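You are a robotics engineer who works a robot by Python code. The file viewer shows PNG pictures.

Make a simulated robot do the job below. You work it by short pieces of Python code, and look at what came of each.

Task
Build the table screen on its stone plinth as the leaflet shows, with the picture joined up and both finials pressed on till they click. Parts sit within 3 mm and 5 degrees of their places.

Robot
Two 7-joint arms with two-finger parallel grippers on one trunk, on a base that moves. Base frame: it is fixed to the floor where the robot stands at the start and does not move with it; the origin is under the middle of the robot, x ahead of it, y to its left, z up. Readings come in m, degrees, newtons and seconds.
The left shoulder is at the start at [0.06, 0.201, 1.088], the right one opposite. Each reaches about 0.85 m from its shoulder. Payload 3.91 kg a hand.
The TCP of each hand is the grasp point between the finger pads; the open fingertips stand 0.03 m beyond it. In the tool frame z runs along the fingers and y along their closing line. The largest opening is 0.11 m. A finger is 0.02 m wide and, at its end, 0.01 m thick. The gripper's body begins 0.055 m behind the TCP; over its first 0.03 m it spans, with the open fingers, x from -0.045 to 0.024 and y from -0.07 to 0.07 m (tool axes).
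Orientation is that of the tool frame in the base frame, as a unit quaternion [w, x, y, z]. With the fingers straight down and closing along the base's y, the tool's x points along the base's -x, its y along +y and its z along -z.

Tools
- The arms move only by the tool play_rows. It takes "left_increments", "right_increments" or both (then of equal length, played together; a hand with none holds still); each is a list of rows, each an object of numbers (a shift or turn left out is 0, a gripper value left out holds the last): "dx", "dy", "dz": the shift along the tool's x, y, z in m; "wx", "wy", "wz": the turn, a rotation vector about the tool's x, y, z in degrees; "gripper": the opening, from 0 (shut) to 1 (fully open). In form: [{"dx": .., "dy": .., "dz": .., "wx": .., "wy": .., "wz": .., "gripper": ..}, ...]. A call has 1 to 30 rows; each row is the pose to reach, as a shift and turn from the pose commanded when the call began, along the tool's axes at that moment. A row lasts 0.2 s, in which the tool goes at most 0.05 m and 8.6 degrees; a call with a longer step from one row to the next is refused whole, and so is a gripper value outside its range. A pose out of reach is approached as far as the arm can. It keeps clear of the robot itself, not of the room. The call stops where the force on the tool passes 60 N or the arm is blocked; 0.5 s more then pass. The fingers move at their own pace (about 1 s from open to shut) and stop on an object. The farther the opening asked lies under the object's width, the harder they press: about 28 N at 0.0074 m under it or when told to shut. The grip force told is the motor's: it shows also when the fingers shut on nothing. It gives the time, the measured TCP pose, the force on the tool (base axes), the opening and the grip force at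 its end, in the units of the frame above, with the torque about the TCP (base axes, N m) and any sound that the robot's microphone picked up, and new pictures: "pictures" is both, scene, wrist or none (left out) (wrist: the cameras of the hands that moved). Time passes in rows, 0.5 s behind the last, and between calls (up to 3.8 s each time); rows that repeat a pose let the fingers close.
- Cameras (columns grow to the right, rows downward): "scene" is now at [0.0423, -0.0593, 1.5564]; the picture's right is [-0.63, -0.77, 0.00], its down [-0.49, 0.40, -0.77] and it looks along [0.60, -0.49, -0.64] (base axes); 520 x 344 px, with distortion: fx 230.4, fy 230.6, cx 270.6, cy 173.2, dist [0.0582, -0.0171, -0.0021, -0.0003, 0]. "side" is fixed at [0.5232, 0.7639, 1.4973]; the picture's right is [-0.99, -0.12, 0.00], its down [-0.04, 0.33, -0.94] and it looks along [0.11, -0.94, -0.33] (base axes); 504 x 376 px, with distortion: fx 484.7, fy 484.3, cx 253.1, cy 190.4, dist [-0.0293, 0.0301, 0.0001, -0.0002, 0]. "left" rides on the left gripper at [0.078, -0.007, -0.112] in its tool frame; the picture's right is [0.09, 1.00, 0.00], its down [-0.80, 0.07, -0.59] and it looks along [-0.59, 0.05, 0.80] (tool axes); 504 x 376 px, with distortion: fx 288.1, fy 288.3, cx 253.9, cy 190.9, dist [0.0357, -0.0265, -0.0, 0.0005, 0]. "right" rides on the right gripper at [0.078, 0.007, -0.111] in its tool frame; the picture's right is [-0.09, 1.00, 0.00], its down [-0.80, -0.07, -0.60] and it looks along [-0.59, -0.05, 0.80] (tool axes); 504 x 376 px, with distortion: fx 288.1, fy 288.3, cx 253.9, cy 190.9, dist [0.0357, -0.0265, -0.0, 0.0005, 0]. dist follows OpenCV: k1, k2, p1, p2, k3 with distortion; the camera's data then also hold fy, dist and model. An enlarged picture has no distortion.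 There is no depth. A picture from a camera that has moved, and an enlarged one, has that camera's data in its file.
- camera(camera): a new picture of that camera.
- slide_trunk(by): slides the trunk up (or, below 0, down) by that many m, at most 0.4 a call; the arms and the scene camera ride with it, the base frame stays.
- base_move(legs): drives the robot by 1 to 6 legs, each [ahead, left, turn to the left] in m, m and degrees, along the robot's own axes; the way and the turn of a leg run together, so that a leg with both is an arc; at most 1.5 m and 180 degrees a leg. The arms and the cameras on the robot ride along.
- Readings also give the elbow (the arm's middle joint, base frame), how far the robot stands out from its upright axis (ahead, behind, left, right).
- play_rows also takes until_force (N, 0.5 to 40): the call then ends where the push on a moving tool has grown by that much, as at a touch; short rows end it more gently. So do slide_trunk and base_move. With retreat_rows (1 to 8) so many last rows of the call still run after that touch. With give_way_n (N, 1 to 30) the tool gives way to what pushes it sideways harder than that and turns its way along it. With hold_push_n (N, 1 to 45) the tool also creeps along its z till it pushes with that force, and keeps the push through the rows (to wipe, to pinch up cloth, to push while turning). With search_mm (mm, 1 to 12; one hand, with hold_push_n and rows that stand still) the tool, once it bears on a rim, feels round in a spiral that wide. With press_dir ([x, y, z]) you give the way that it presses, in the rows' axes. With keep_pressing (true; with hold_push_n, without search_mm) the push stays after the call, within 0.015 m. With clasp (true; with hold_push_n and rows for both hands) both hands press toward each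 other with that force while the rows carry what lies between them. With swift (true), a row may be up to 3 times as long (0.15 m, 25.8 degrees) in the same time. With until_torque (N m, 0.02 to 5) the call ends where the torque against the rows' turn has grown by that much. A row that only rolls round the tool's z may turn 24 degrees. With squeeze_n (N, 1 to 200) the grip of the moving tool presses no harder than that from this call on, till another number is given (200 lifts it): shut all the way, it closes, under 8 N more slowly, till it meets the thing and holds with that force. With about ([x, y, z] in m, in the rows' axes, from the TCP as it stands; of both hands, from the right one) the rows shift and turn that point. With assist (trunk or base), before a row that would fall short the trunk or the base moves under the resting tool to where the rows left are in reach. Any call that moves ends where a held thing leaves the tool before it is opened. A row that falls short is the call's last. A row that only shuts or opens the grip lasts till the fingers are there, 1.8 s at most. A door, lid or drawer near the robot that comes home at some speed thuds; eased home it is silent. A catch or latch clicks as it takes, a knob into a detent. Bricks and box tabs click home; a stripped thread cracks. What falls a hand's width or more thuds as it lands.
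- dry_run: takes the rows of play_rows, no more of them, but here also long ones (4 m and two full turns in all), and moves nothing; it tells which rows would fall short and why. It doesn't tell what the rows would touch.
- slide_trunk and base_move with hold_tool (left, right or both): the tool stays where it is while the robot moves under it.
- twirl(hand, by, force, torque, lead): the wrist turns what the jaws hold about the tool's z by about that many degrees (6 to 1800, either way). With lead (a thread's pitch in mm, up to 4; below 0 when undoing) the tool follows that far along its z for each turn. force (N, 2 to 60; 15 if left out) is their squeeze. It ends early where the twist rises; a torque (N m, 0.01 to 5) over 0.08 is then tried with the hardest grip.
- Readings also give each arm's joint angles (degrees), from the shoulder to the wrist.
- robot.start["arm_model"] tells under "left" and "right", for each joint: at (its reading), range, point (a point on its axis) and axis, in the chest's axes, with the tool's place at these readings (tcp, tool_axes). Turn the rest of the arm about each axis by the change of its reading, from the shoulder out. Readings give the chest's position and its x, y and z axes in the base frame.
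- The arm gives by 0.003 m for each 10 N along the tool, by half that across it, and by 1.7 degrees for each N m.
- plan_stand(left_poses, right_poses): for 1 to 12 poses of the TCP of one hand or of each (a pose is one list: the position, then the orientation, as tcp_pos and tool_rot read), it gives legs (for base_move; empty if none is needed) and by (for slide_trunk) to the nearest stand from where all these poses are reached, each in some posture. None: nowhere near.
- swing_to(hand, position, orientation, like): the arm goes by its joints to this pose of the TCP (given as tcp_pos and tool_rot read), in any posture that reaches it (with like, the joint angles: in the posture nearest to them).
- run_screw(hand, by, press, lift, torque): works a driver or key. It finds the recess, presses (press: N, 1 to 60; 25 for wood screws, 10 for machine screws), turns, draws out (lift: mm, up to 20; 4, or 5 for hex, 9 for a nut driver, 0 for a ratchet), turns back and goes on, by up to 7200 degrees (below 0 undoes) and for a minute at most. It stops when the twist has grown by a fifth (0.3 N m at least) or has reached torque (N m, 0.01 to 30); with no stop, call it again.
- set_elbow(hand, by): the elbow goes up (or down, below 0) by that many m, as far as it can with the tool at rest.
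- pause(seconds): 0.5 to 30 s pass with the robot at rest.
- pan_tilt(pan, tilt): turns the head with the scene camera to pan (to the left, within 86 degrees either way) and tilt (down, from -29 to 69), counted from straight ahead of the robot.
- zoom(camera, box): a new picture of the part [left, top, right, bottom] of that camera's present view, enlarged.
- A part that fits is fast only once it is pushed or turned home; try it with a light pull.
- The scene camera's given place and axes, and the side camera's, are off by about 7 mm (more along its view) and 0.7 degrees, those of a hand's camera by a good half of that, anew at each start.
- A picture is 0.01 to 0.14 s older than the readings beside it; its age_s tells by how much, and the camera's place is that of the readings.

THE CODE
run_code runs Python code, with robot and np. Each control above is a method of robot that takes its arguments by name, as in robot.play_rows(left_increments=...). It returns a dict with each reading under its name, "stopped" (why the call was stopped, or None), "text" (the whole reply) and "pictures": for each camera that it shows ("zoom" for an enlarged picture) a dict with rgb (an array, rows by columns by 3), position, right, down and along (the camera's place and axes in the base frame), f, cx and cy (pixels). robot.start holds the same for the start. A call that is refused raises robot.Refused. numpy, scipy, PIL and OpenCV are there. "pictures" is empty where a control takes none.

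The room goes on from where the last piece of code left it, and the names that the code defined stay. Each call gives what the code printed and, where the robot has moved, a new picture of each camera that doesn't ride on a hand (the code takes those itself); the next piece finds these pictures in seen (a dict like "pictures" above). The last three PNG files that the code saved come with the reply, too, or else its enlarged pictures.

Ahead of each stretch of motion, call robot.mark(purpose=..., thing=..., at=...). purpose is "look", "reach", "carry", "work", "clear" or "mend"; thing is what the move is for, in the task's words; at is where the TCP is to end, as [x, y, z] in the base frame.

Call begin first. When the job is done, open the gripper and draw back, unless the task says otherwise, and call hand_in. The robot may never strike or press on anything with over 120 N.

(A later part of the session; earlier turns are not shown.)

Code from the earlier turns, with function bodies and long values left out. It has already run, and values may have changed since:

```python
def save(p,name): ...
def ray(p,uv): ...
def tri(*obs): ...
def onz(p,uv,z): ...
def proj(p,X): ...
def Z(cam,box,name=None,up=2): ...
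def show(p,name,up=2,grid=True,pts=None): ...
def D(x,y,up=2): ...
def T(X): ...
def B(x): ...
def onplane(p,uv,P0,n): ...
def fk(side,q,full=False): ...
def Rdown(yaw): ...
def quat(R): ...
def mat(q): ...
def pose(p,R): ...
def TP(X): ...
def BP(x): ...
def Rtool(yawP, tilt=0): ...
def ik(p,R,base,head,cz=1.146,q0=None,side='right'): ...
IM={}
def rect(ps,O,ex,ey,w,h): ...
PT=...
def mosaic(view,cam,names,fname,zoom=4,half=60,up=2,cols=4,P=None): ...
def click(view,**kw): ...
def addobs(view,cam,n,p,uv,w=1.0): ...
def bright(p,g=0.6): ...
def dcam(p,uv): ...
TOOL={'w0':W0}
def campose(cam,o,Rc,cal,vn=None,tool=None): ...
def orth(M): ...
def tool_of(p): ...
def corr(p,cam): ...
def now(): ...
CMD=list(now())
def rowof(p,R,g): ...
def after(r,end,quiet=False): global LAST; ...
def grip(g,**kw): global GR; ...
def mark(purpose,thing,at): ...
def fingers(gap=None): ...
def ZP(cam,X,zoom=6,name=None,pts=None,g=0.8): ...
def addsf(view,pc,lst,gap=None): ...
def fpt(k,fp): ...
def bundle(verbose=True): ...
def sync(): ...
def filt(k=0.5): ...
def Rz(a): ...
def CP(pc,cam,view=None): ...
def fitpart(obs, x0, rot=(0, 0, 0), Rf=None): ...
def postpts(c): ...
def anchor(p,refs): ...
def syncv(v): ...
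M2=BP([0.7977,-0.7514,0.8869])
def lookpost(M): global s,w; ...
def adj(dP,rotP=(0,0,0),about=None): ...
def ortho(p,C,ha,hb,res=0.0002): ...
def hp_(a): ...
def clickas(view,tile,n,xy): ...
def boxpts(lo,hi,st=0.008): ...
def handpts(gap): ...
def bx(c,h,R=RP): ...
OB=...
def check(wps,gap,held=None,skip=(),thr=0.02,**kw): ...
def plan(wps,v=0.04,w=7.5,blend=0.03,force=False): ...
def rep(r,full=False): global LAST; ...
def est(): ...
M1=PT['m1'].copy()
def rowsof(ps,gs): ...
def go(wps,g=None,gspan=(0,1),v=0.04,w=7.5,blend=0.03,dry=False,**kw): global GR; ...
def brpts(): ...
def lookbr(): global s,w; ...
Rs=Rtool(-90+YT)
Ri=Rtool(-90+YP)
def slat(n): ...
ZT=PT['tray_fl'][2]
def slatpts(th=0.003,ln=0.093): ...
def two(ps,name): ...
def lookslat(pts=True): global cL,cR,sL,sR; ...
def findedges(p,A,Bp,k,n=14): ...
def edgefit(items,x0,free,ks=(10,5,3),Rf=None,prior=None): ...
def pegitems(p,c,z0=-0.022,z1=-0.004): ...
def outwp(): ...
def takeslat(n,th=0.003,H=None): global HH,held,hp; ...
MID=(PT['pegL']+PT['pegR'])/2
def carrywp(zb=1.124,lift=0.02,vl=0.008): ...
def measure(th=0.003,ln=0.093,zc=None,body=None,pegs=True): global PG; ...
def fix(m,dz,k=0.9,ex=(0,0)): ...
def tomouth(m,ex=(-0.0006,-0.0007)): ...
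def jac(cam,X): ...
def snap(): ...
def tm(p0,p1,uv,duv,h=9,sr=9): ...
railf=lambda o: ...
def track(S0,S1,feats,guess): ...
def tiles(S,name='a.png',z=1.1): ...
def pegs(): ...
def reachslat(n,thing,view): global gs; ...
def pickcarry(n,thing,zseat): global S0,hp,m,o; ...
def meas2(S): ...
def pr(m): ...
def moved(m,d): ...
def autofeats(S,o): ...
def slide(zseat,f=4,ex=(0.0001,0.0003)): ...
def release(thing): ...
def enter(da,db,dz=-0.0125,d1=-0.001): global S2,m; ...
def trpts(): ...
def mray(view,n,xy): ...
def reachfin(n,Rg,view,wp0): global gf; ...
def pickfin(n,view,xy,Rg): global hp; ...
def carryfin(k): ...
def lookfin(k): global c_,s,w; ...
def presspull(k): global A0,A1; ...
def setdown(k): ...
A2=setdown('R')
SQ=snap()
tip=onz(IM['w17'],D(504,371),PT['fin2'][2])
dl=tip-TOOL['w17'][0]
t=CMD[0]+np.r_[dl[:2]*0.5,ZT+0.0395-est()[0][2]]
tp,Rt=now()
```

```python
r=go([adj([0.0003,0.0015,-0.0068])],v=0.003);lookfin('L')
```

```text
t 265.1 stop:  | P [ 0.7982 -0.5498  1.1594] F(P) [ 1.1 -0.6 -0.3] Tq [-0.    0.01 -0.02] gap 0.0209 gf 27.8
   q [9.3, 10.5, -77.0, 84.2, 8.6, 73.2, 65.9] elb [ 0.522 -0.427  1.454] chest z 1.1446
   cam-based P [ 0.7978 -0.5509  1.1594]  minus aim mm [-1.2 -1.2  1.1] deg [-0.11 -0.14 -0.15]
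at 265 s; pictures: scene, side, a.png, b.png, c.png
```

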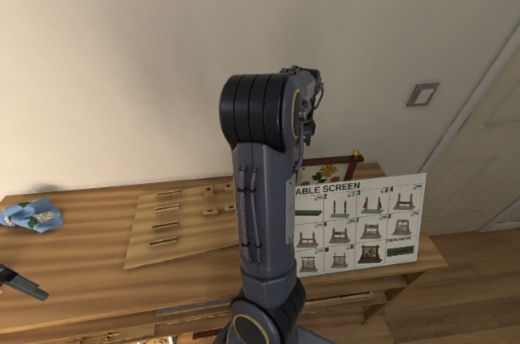

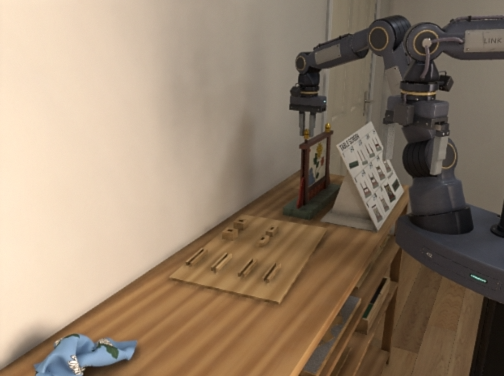

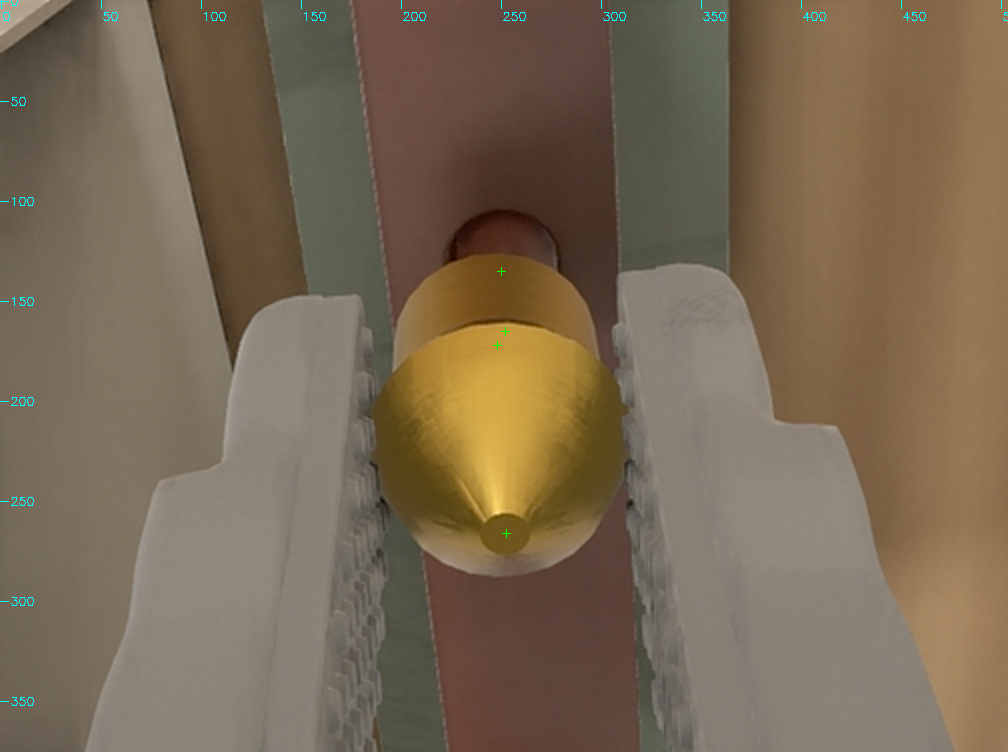

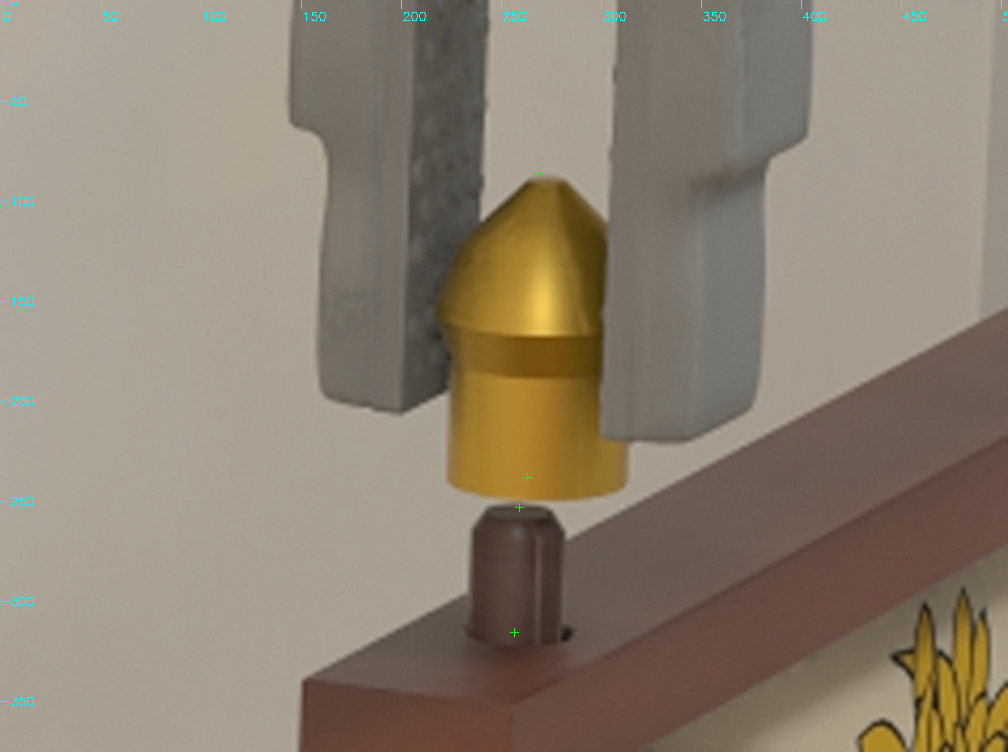

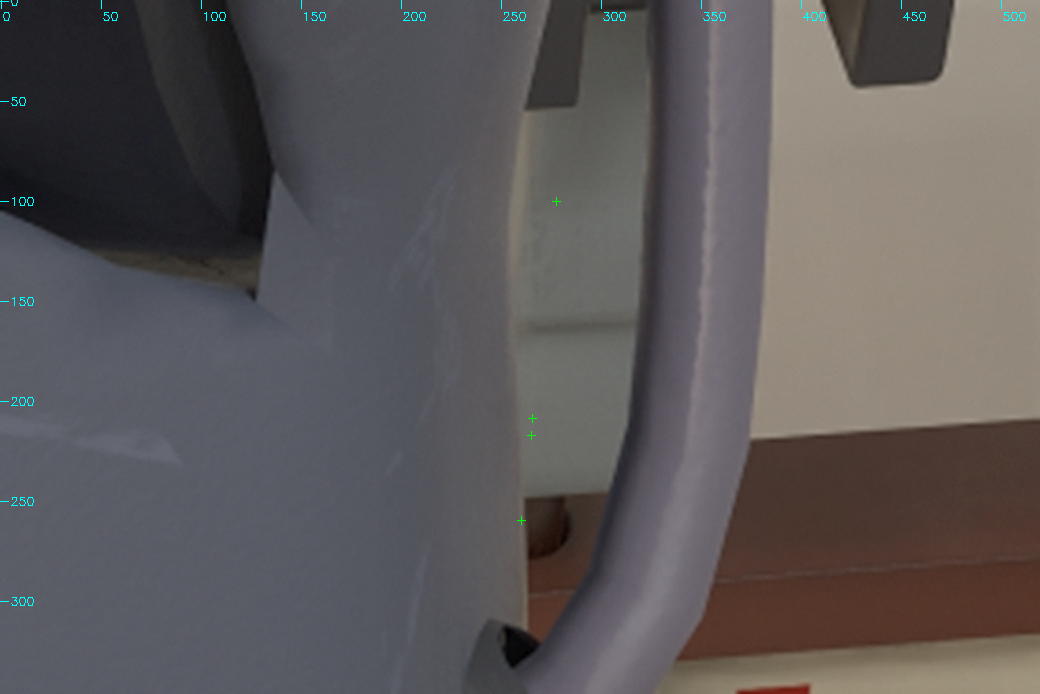

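```python
print(TP(est()[0]),TP(CMD[0]))
r=go([adj([0.0009,0.0011,-0.001])],v=0.002)
print(TP(est()[0]),TP(CMD[0]))
lookfin('L')
```

```text
[ 0.798  -0.5505  1.1594] [ 0.799  -0.5497  1.1583]
t 265.8 stop:  | P [ 0.7987 -0.5503  1.1579] F(P) [ 0.1  0.4 -1. ] Tq [-0.02 -0.03  0.  ] gap 0.0209 gf 28.0
   q [9.6, 10.8, -76.8, 84.1, 8.9, 73.2, 65.8] elb [ 0.525 -0.422  1.454] chest z 1.1446
   cam-based P [ 0.7983 -0.5508  1.1588]  minus aim mm [-1.6 -2.1  1.6] deg [-0.11 -0.09 -0.18]
[ 0.7984 -0.5506  1.1585] [ 0.7999 -0.5486  1.1573]
at 266 s; pictures: scene, side, a.png, b.png, c.png
```

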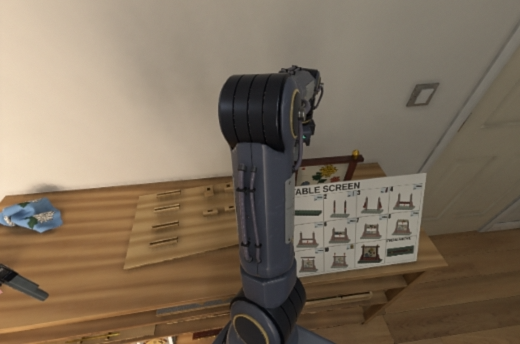

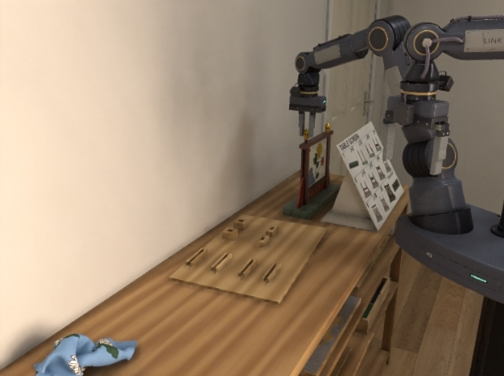

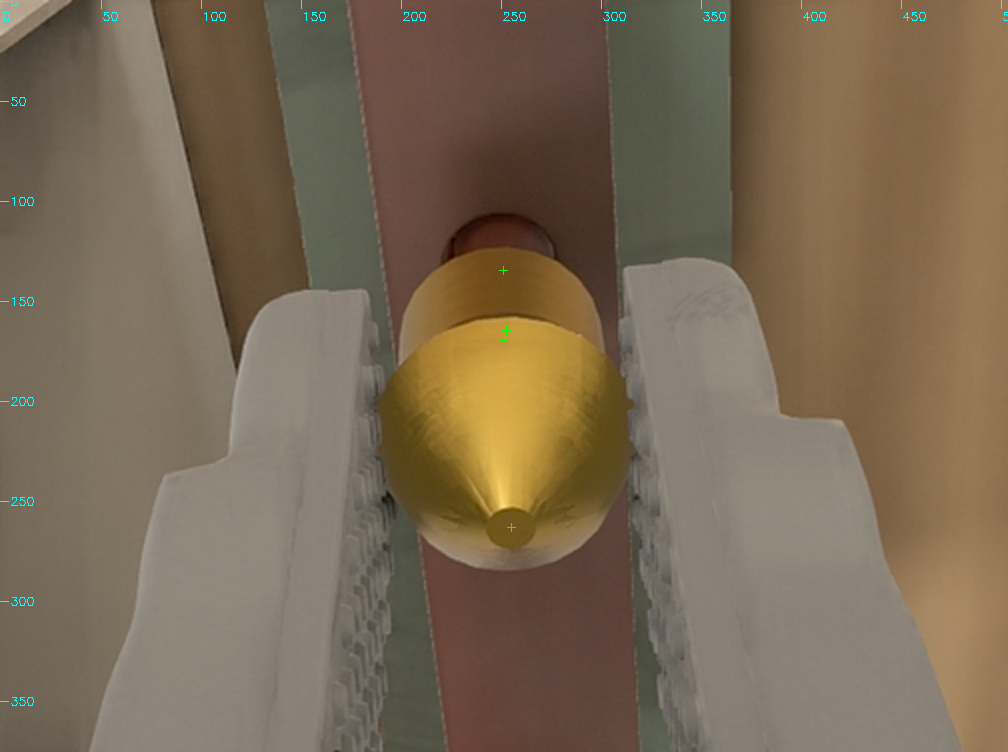

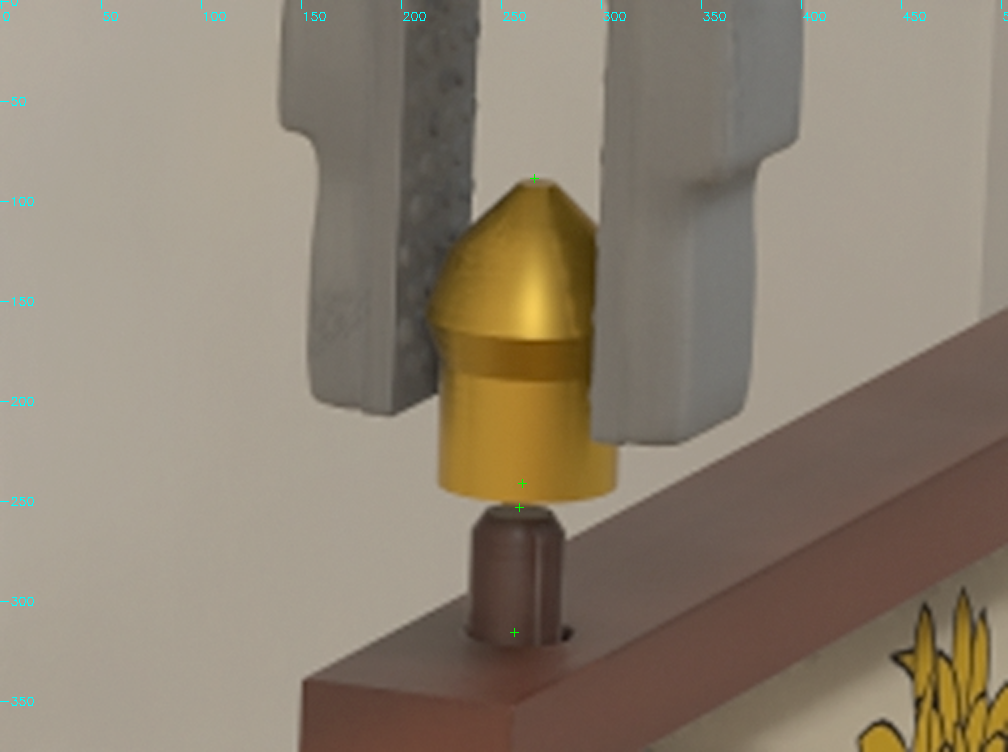

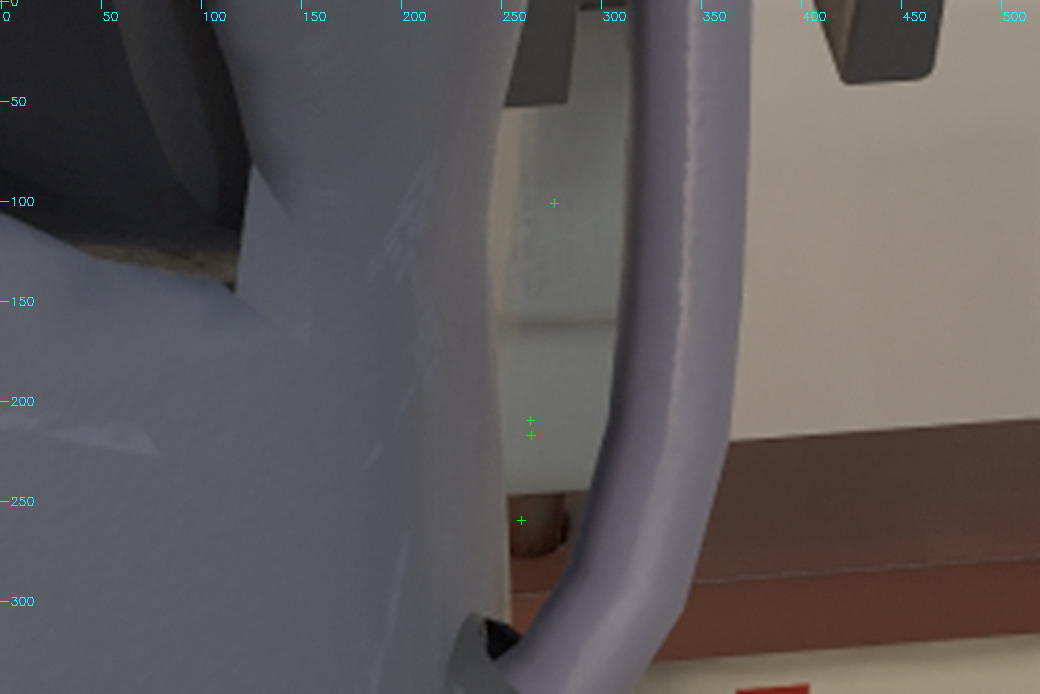

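```python
z0=est()[0][2]
w1=adj([0.0002,0.0006,-0.0015]); w2=adj([0.0,0.0003,-0.018])
r=go([w1,w2],v=0.0025,until_force=6)
print('travel',z0-est()[0][2]); print(r['text'][-600:])
lookfin('L')
```

```text
t 268.2 stop:  | P [ 0.7998 -0.5487  1.1421] F(P) [0.9 0.9 2.8] Tq [ 0.   -0.09 -0.01] gap 0.0209 gf 28.1
   q [11.9, 12.3, -75.5, 85.9, 10.8, 70.6, 64.4] elb [ 0.533 -0.417  1.449] chest z 1.1447
   extra {'heard': 'snap'}
   cam-based P [ 0.7978 -0.5484  1.1434]  minus aim mm [-2.1 -0.1  4.2] deg [-0.12 -0.14 -0.21]
travel 0.015558717008257172
.556, 0.0]
right_force: [1.2, 0.5, 2.8]
right_ft_torque: [-0.03, -0.08, -0.01]
right_finger_gap: 0.0209
right_grip_force: 28.1
right_joint angles: [11.9, 12.3, -75.5, 85.9, 10.8, 70.6, 64.4]
right_elbow: [0.3374, -0.5865, 1.4489]
right joints allow a turn about the tool's z of: [140.0, -240.0]
trunk travel left (down, up): [-0.589, 0.001]
robot x, y, heading: [0.0302, -0.4163, 38.8]
stands out: [0.431, 0.287, 0.298, 0.686]
chest position: [0.0292, -0.4135, 1.1447]
chest axes: [[0.7795, 0.6264, -0.001], [-0.6264, 0.7795, 0.0011], [0.0015, -0.0002, 1.0]]
head pan, tilt: [-68.0, 45.0]
heard: snap
at 268 s; pictures: scene, side, a.png, b.png, c.png
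```

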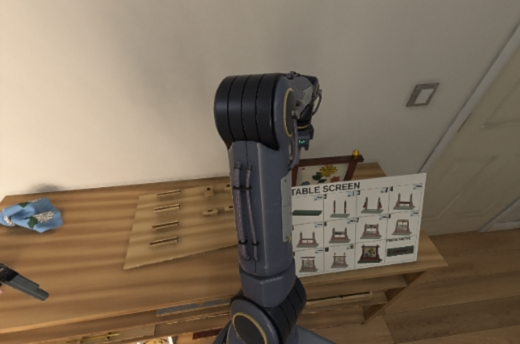

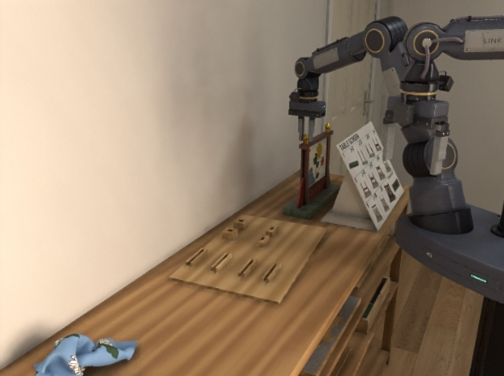

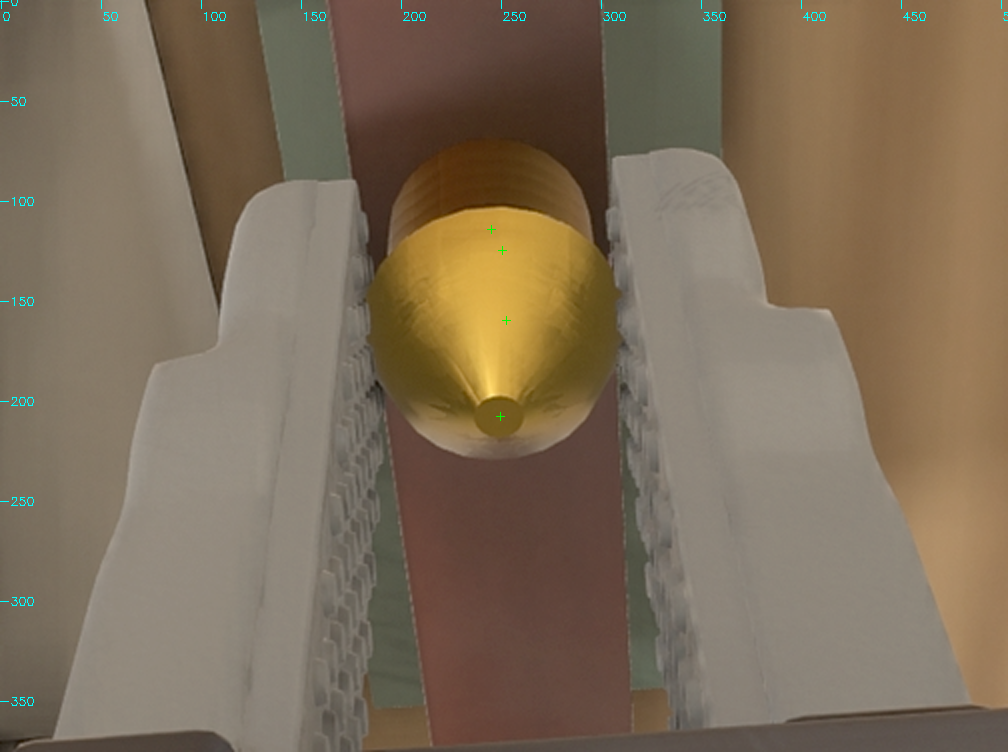

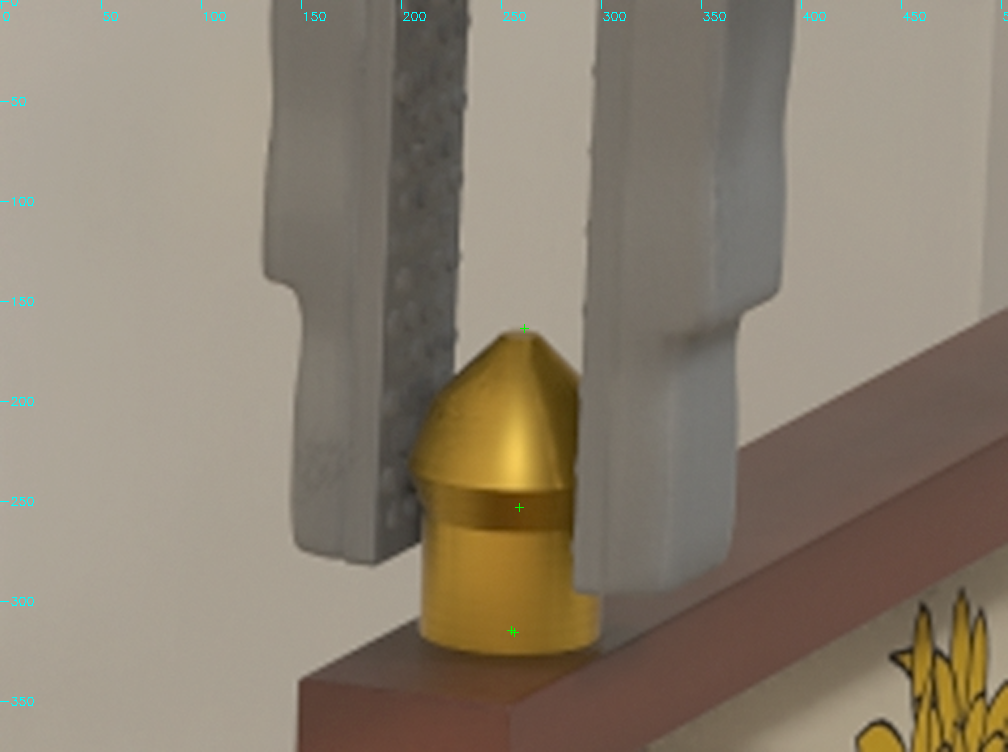

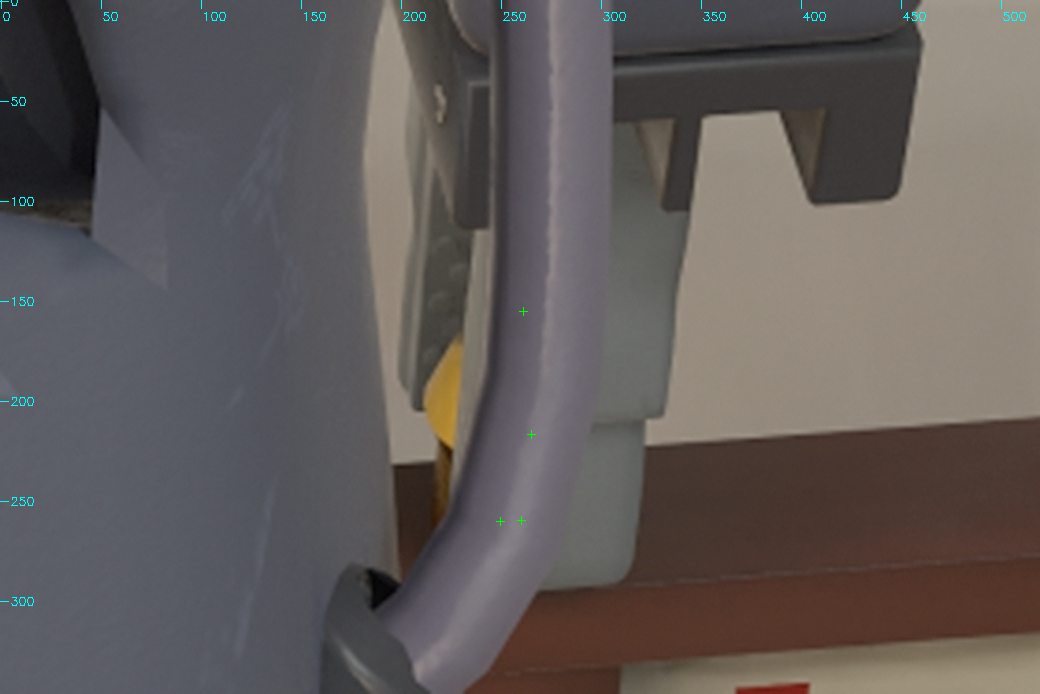

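```python
print(TP(CMD[0]),TP(est()[0]))
presspull('L')
```

```text
[ 0.7999 -0.5483  1.1393] [ 0.7986 -0.5485  1.1429]
t 269.6 stop: stopped in row 5 (right hand): the force on the tool changed by as muc | P [ 0.8003 -0.5486  1.1421] F(P) [ 0.1 -0.7  1.2] Tq [-0.04  0.01  0.03] gap 0.0209 gf 28.4
   q [11.9, 12.4, -75.4, 85.8, 10.8, 70.7, 64.6] elb [ 0.533 -0.417  1.449] chest z 1.1445
   cam-based P [ 0.8001 -0.549   1.1427]  minus aim mm [ 0.2 -0.6 11.4] deg [-0.23 -0.21 -0.16]
t 270.7 stop:  | P [ 0.799  -0.5479  1.144 ] F(P) [-0.4  0.2 -3.1] Tq [0. 0. 0.] gap 0.0209 gf 27.6
   q [11.1, 11.9, -75.7, 85.9, 10.2, 70.7, 65.1] elb [ 0.531 -0.423  1.448] chest z 1.1446
   cam-based P [ 0.7979 -0.5484  1.144 ]  minus aim mm [-2.2  0.6 -1.7] deg [-0.12 -0.27 -0.18]
finial tip (array([ 0.4545, -3.2727]), 0.9855403900146484)
rail end (array([ 0.5455, -3.6364]), 0.9931412935256958)
post foot (array([1.6364, 2.4545]), 0.9328476190567017)
at 271 s; pictures: scene, side, a.png, b.png
```

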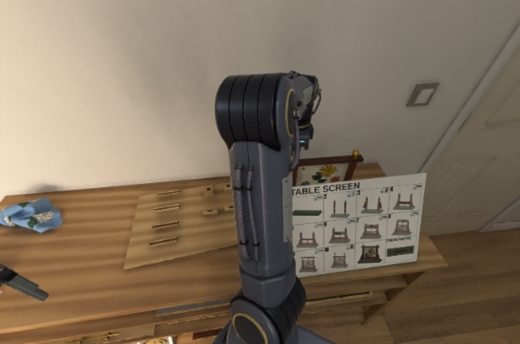

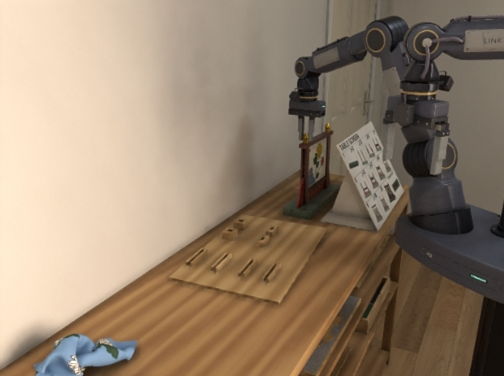

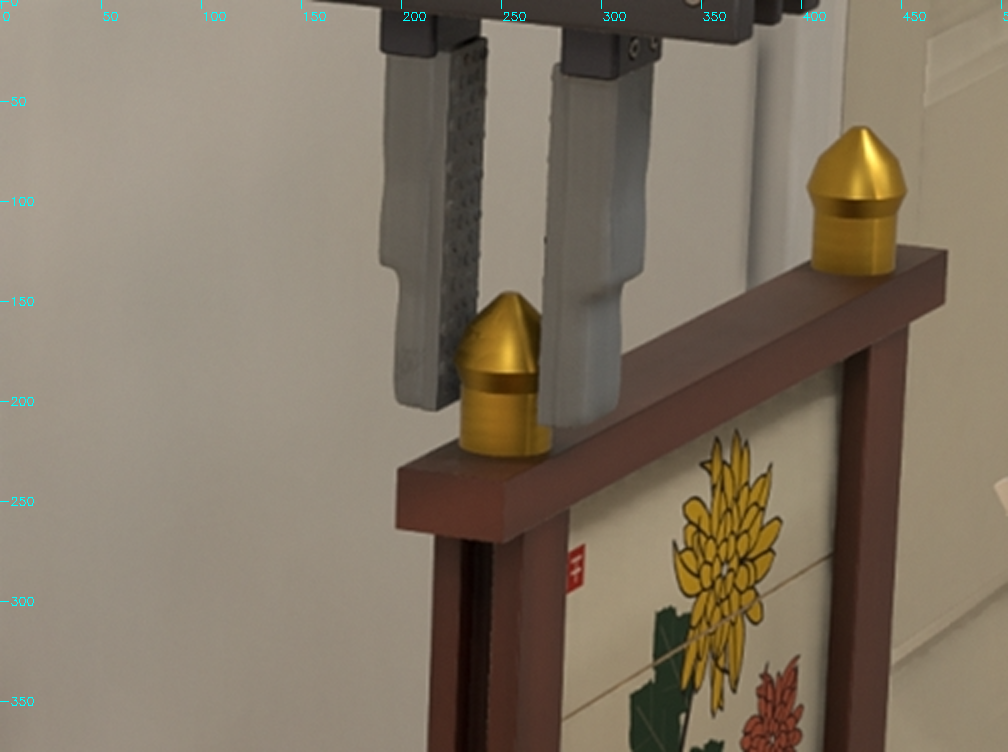

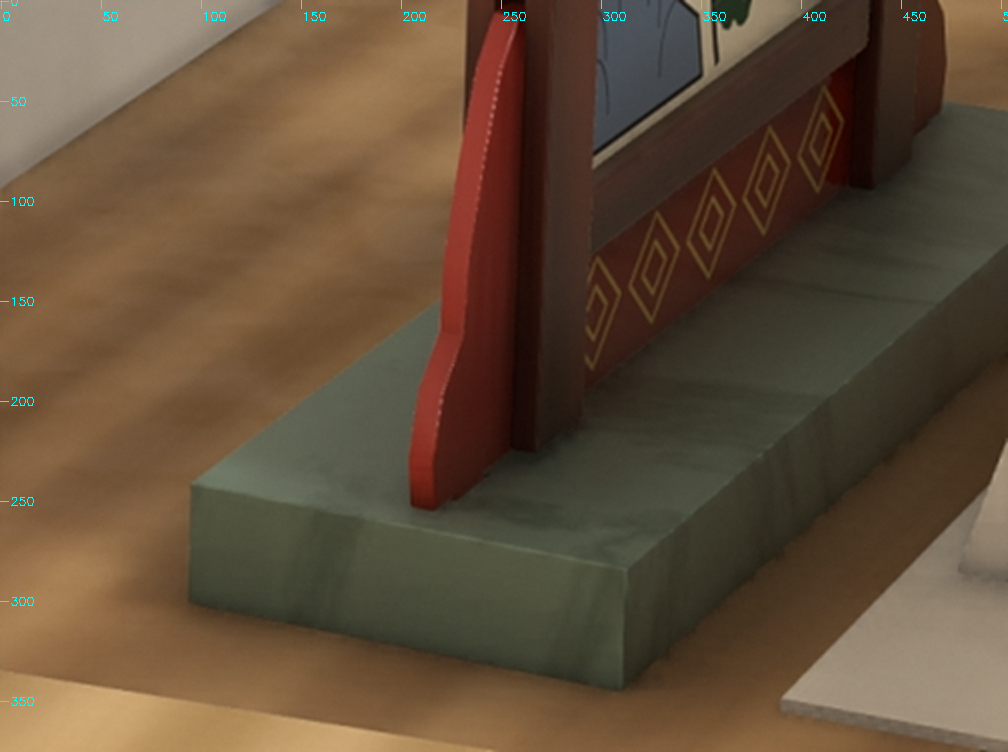

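```python
A2=setdown('L')
show(A2[0],'a.png');show(A2[1],'b.png')
wps=[(BP([0.74,-0.33,1.22]),Ri)]
try: print(check(wps,0.11,None))
except Exception as e: print('chk',e)
print(go(wps,g=1.0,dry=True))
```

```text
t 272.2 stop: stopped in row 5 (right hand): the force on the tool changed by as muc | P [ 0.7998 -0.5488  1.142 ] F(P) [-0.1 -0.9  0.5] Tq [-0.07 -0.02  0.  ] gap 0.0209 gf 27.9
   q [11.5, 12.0, -75.5, 86.1, 10.4, 70.4, 64.9] elb [ 0.533 -0.423  1.452] chest z 1.1446
   cam-based P [ 0.7975 -0.548   1.1426]  minus aim mm [-2.9  0.8  5.9] deg [-0.03 -0.3  -0.25]
t 272.7 stop:  | P [ 0.7995 -0.5476  1.1425] F(P) [ 0.1 -0.1  0.4] Tq [0.   0.02 0.  ] gap 0.0389 gf 0.1
   q [11.1, 11.9, -75.7, 86.2, 10.2, 70.4, 65.1] elb [ 0.531 -0.418  1.454] chest z 1.1446
   cam-based P [ 0.7976 -0.548   1.1431]  minus aim mm [0.1 0.  0.5] deg [-0.19 -0.25 -0.17]
t 274.2 stop:  | P [ 0.7999 -0.5488  1.1879] F(P) [ 0.6 -0.6  0.3] Tq [-0.03 -0.01  0.01] gap 0.0389 gf 0.1
   q [4.7, 7.5, -78.2, 80.7, 4.5, 77.4, 69.5] elb [ 0.512 -0.442  1.459] chest z 1.1446
   cam-based P [ 0.7985 -0.5478  1.1874]  minus aim mm [1.  0.2 2.4] deg [-0.12 -0.24 -0.13]
rail end (array([2.4545, 0.    ]), 0.9877411723136902)
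post foot (array([-0.0909,  0.0909]), 0.9875007271766663)
clearances {}
None
9 rows every row is in reach
None
at 274 s; pictures: scene, side, a.png, b.png
```

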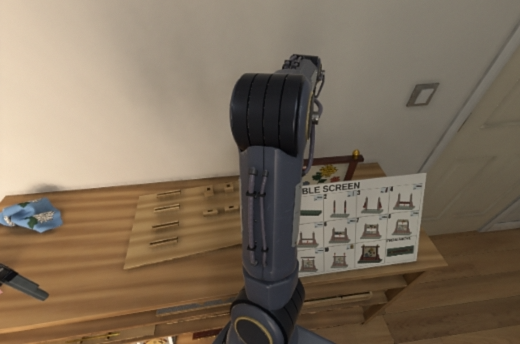

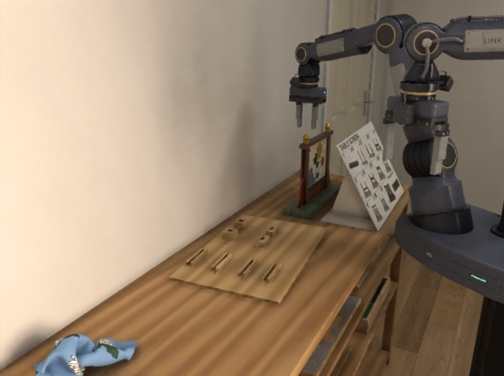

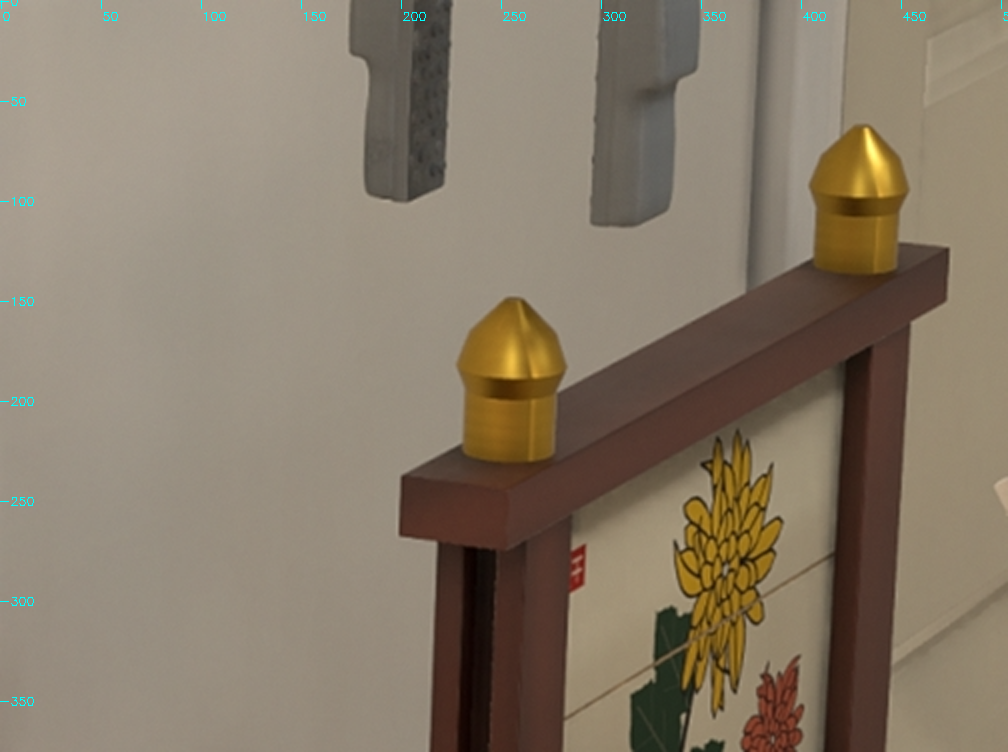

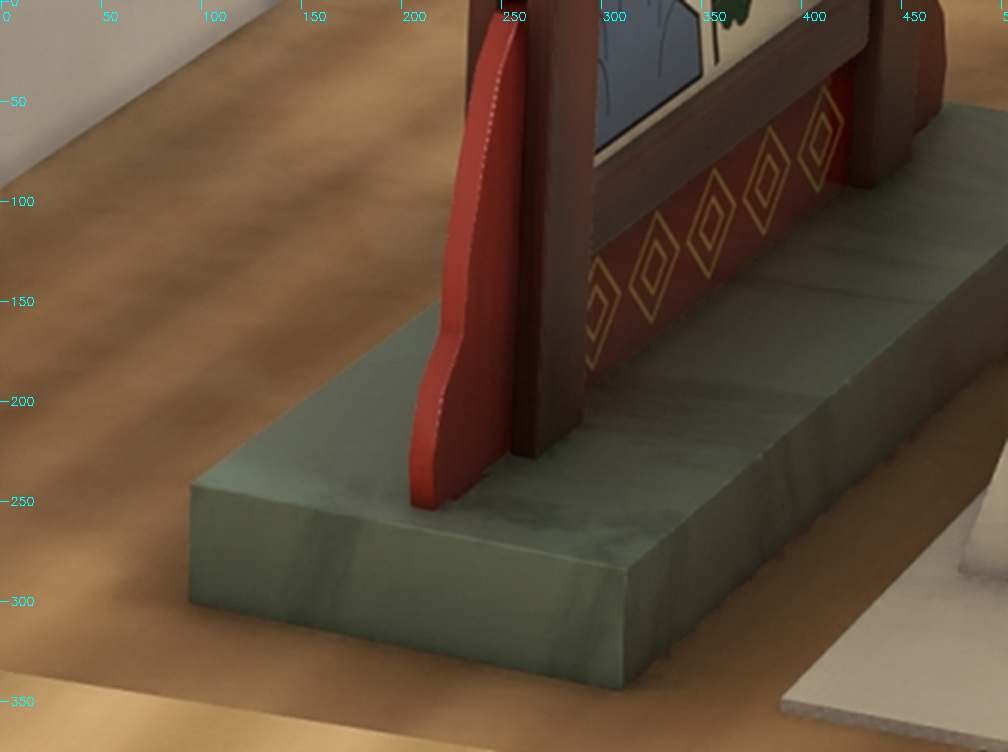

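```python
tgt=BP([0.74,-0.33,1.22])
mark('clear','table screen',tgt)
r=go([(tgt,Ri)],g=1.0)
ZP('side',MID+[0,0,0.12],4.5,'a.png')
ZP('scene',MID+[0,0,0.13],3.2,'b.png')
tiles(snap(),'c.png',1.112)
```

```text
t 276.6 stop:  | P [ 0.7398 -0.331   1.2207] F(P) [-0.4 -0.3  0.4] Tq [-0.04  0.04  0.01] gap 0.1098 gf 0.0
   q [-13.9, -4.8, -41.4, 90.2, -21.2, 83.8, 123.8] elb [ 0.481 -0.503  1.46 ] chest z 1.1445
   cam-based P [ 0.7388 -0.3309  1.2215]  minus aim mm [-1.2 -0.9  1.5] deg [ 0.08 -0.23  0.06]
at 277 s; pictures: scene, side, a.png, b.png, c.png
```

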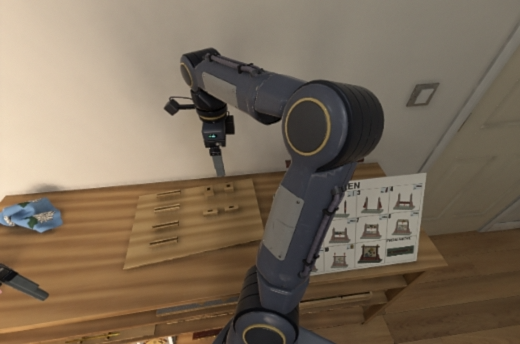

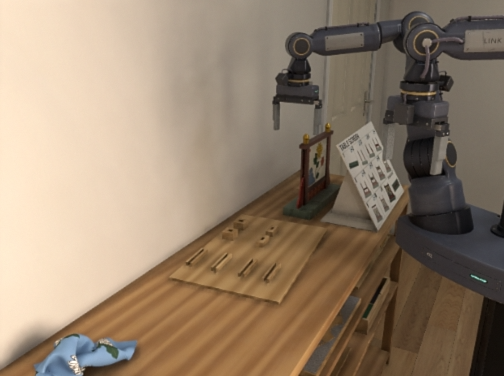

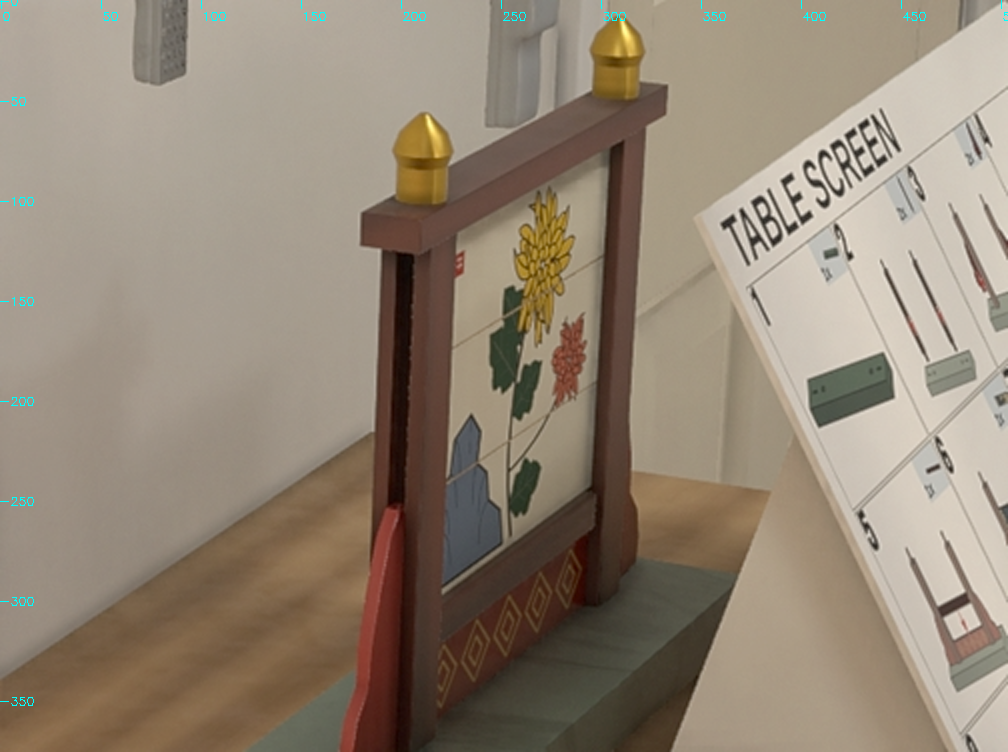

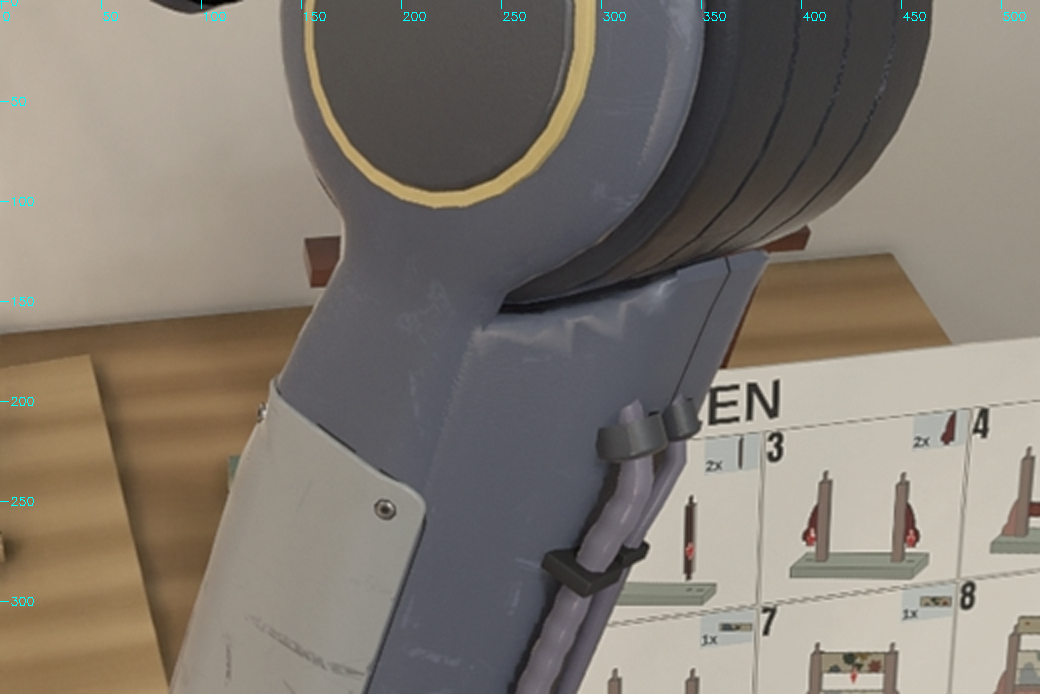

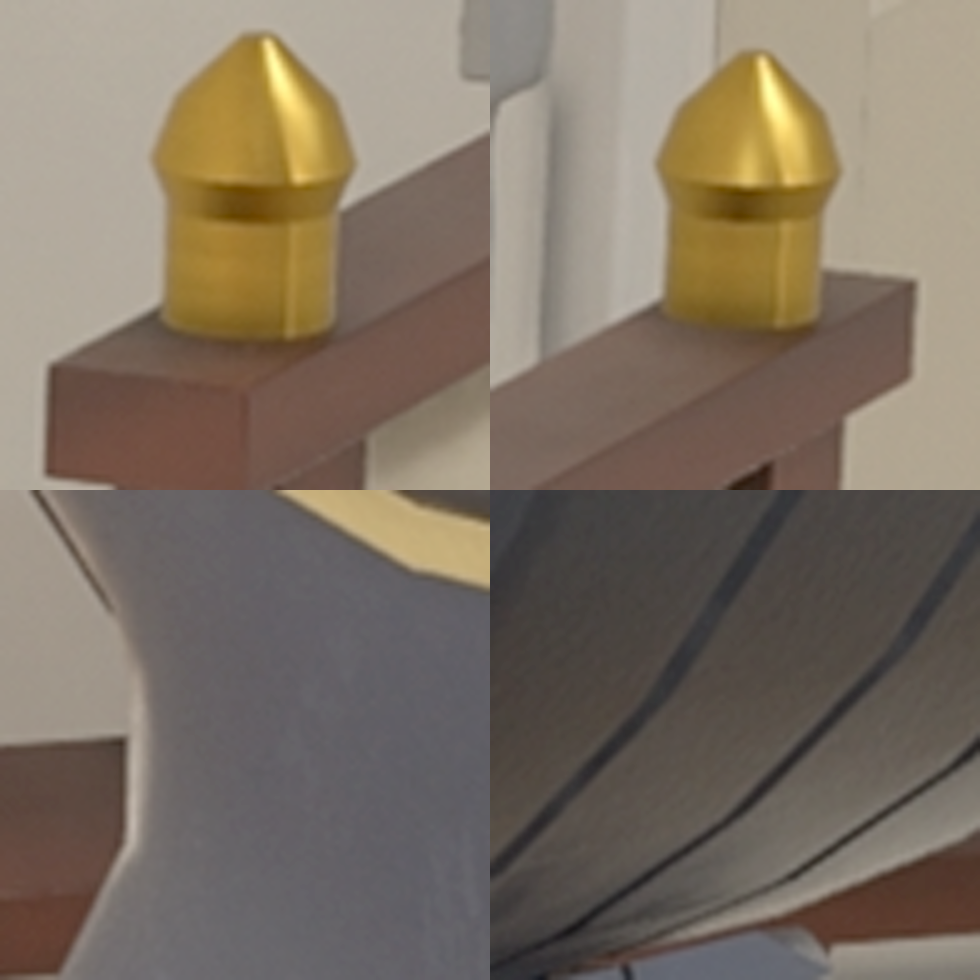

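```python
ZP('side',MID+[0,0,0.02],7,'a.png')
ZP('side',M2+[0,0,0.03],16,'b.png')
ZP('side',MID+[0,0,0.14],8,'c.png')
```

```text
at 277 s; pictures: a.png, b.png, c.png
```

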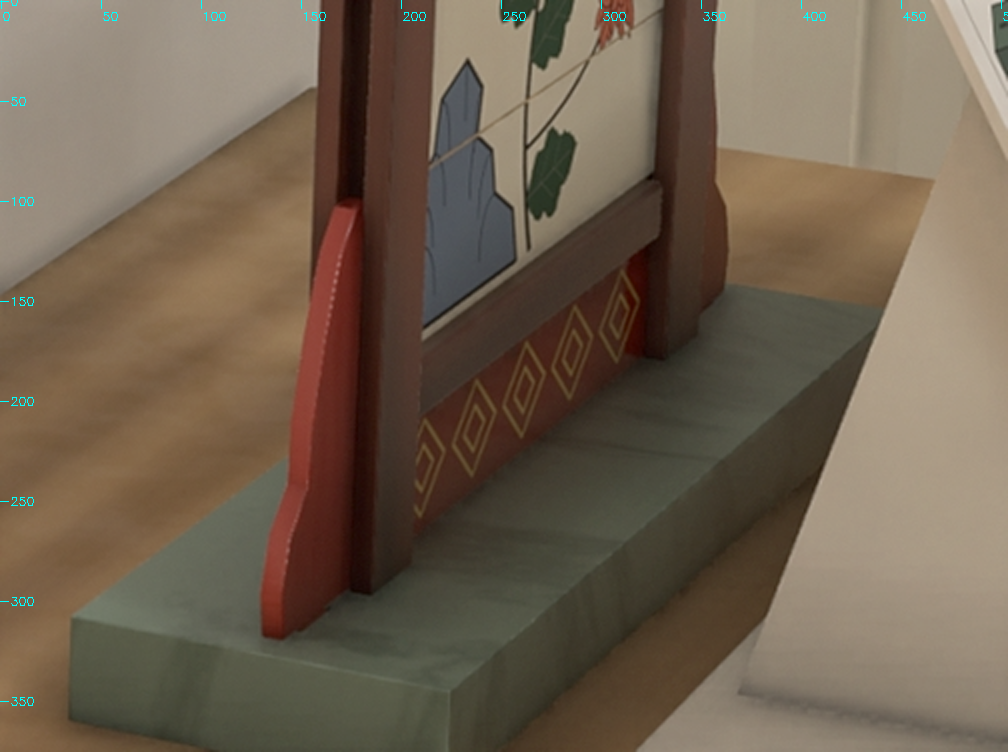

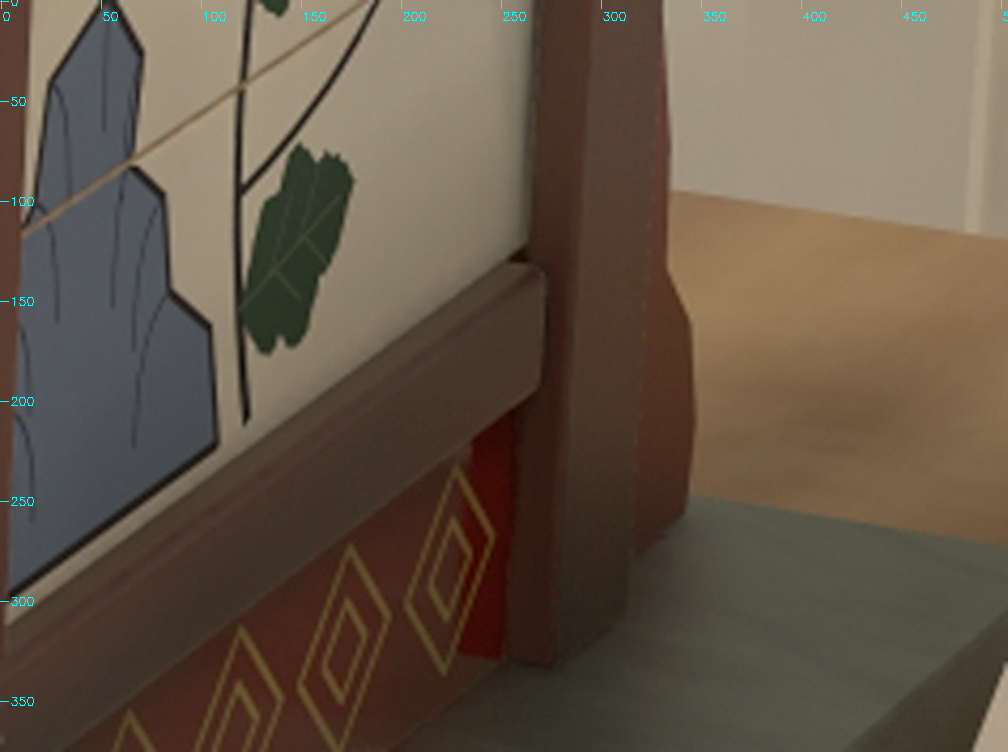

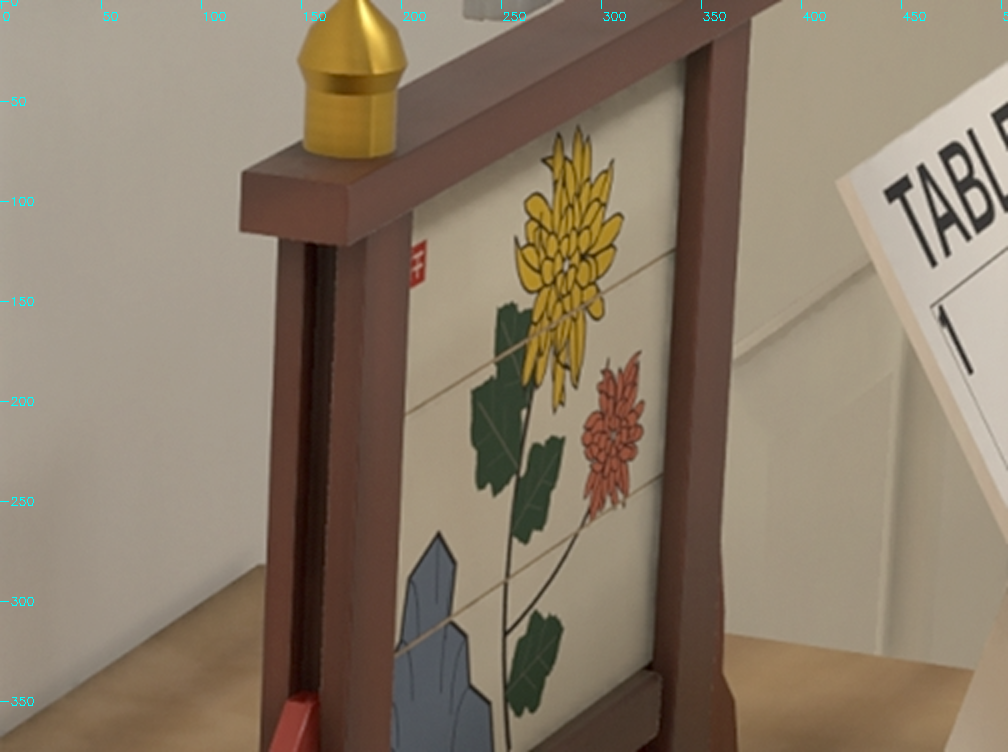

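Request:
hand_in()

```text
Handed in.
```

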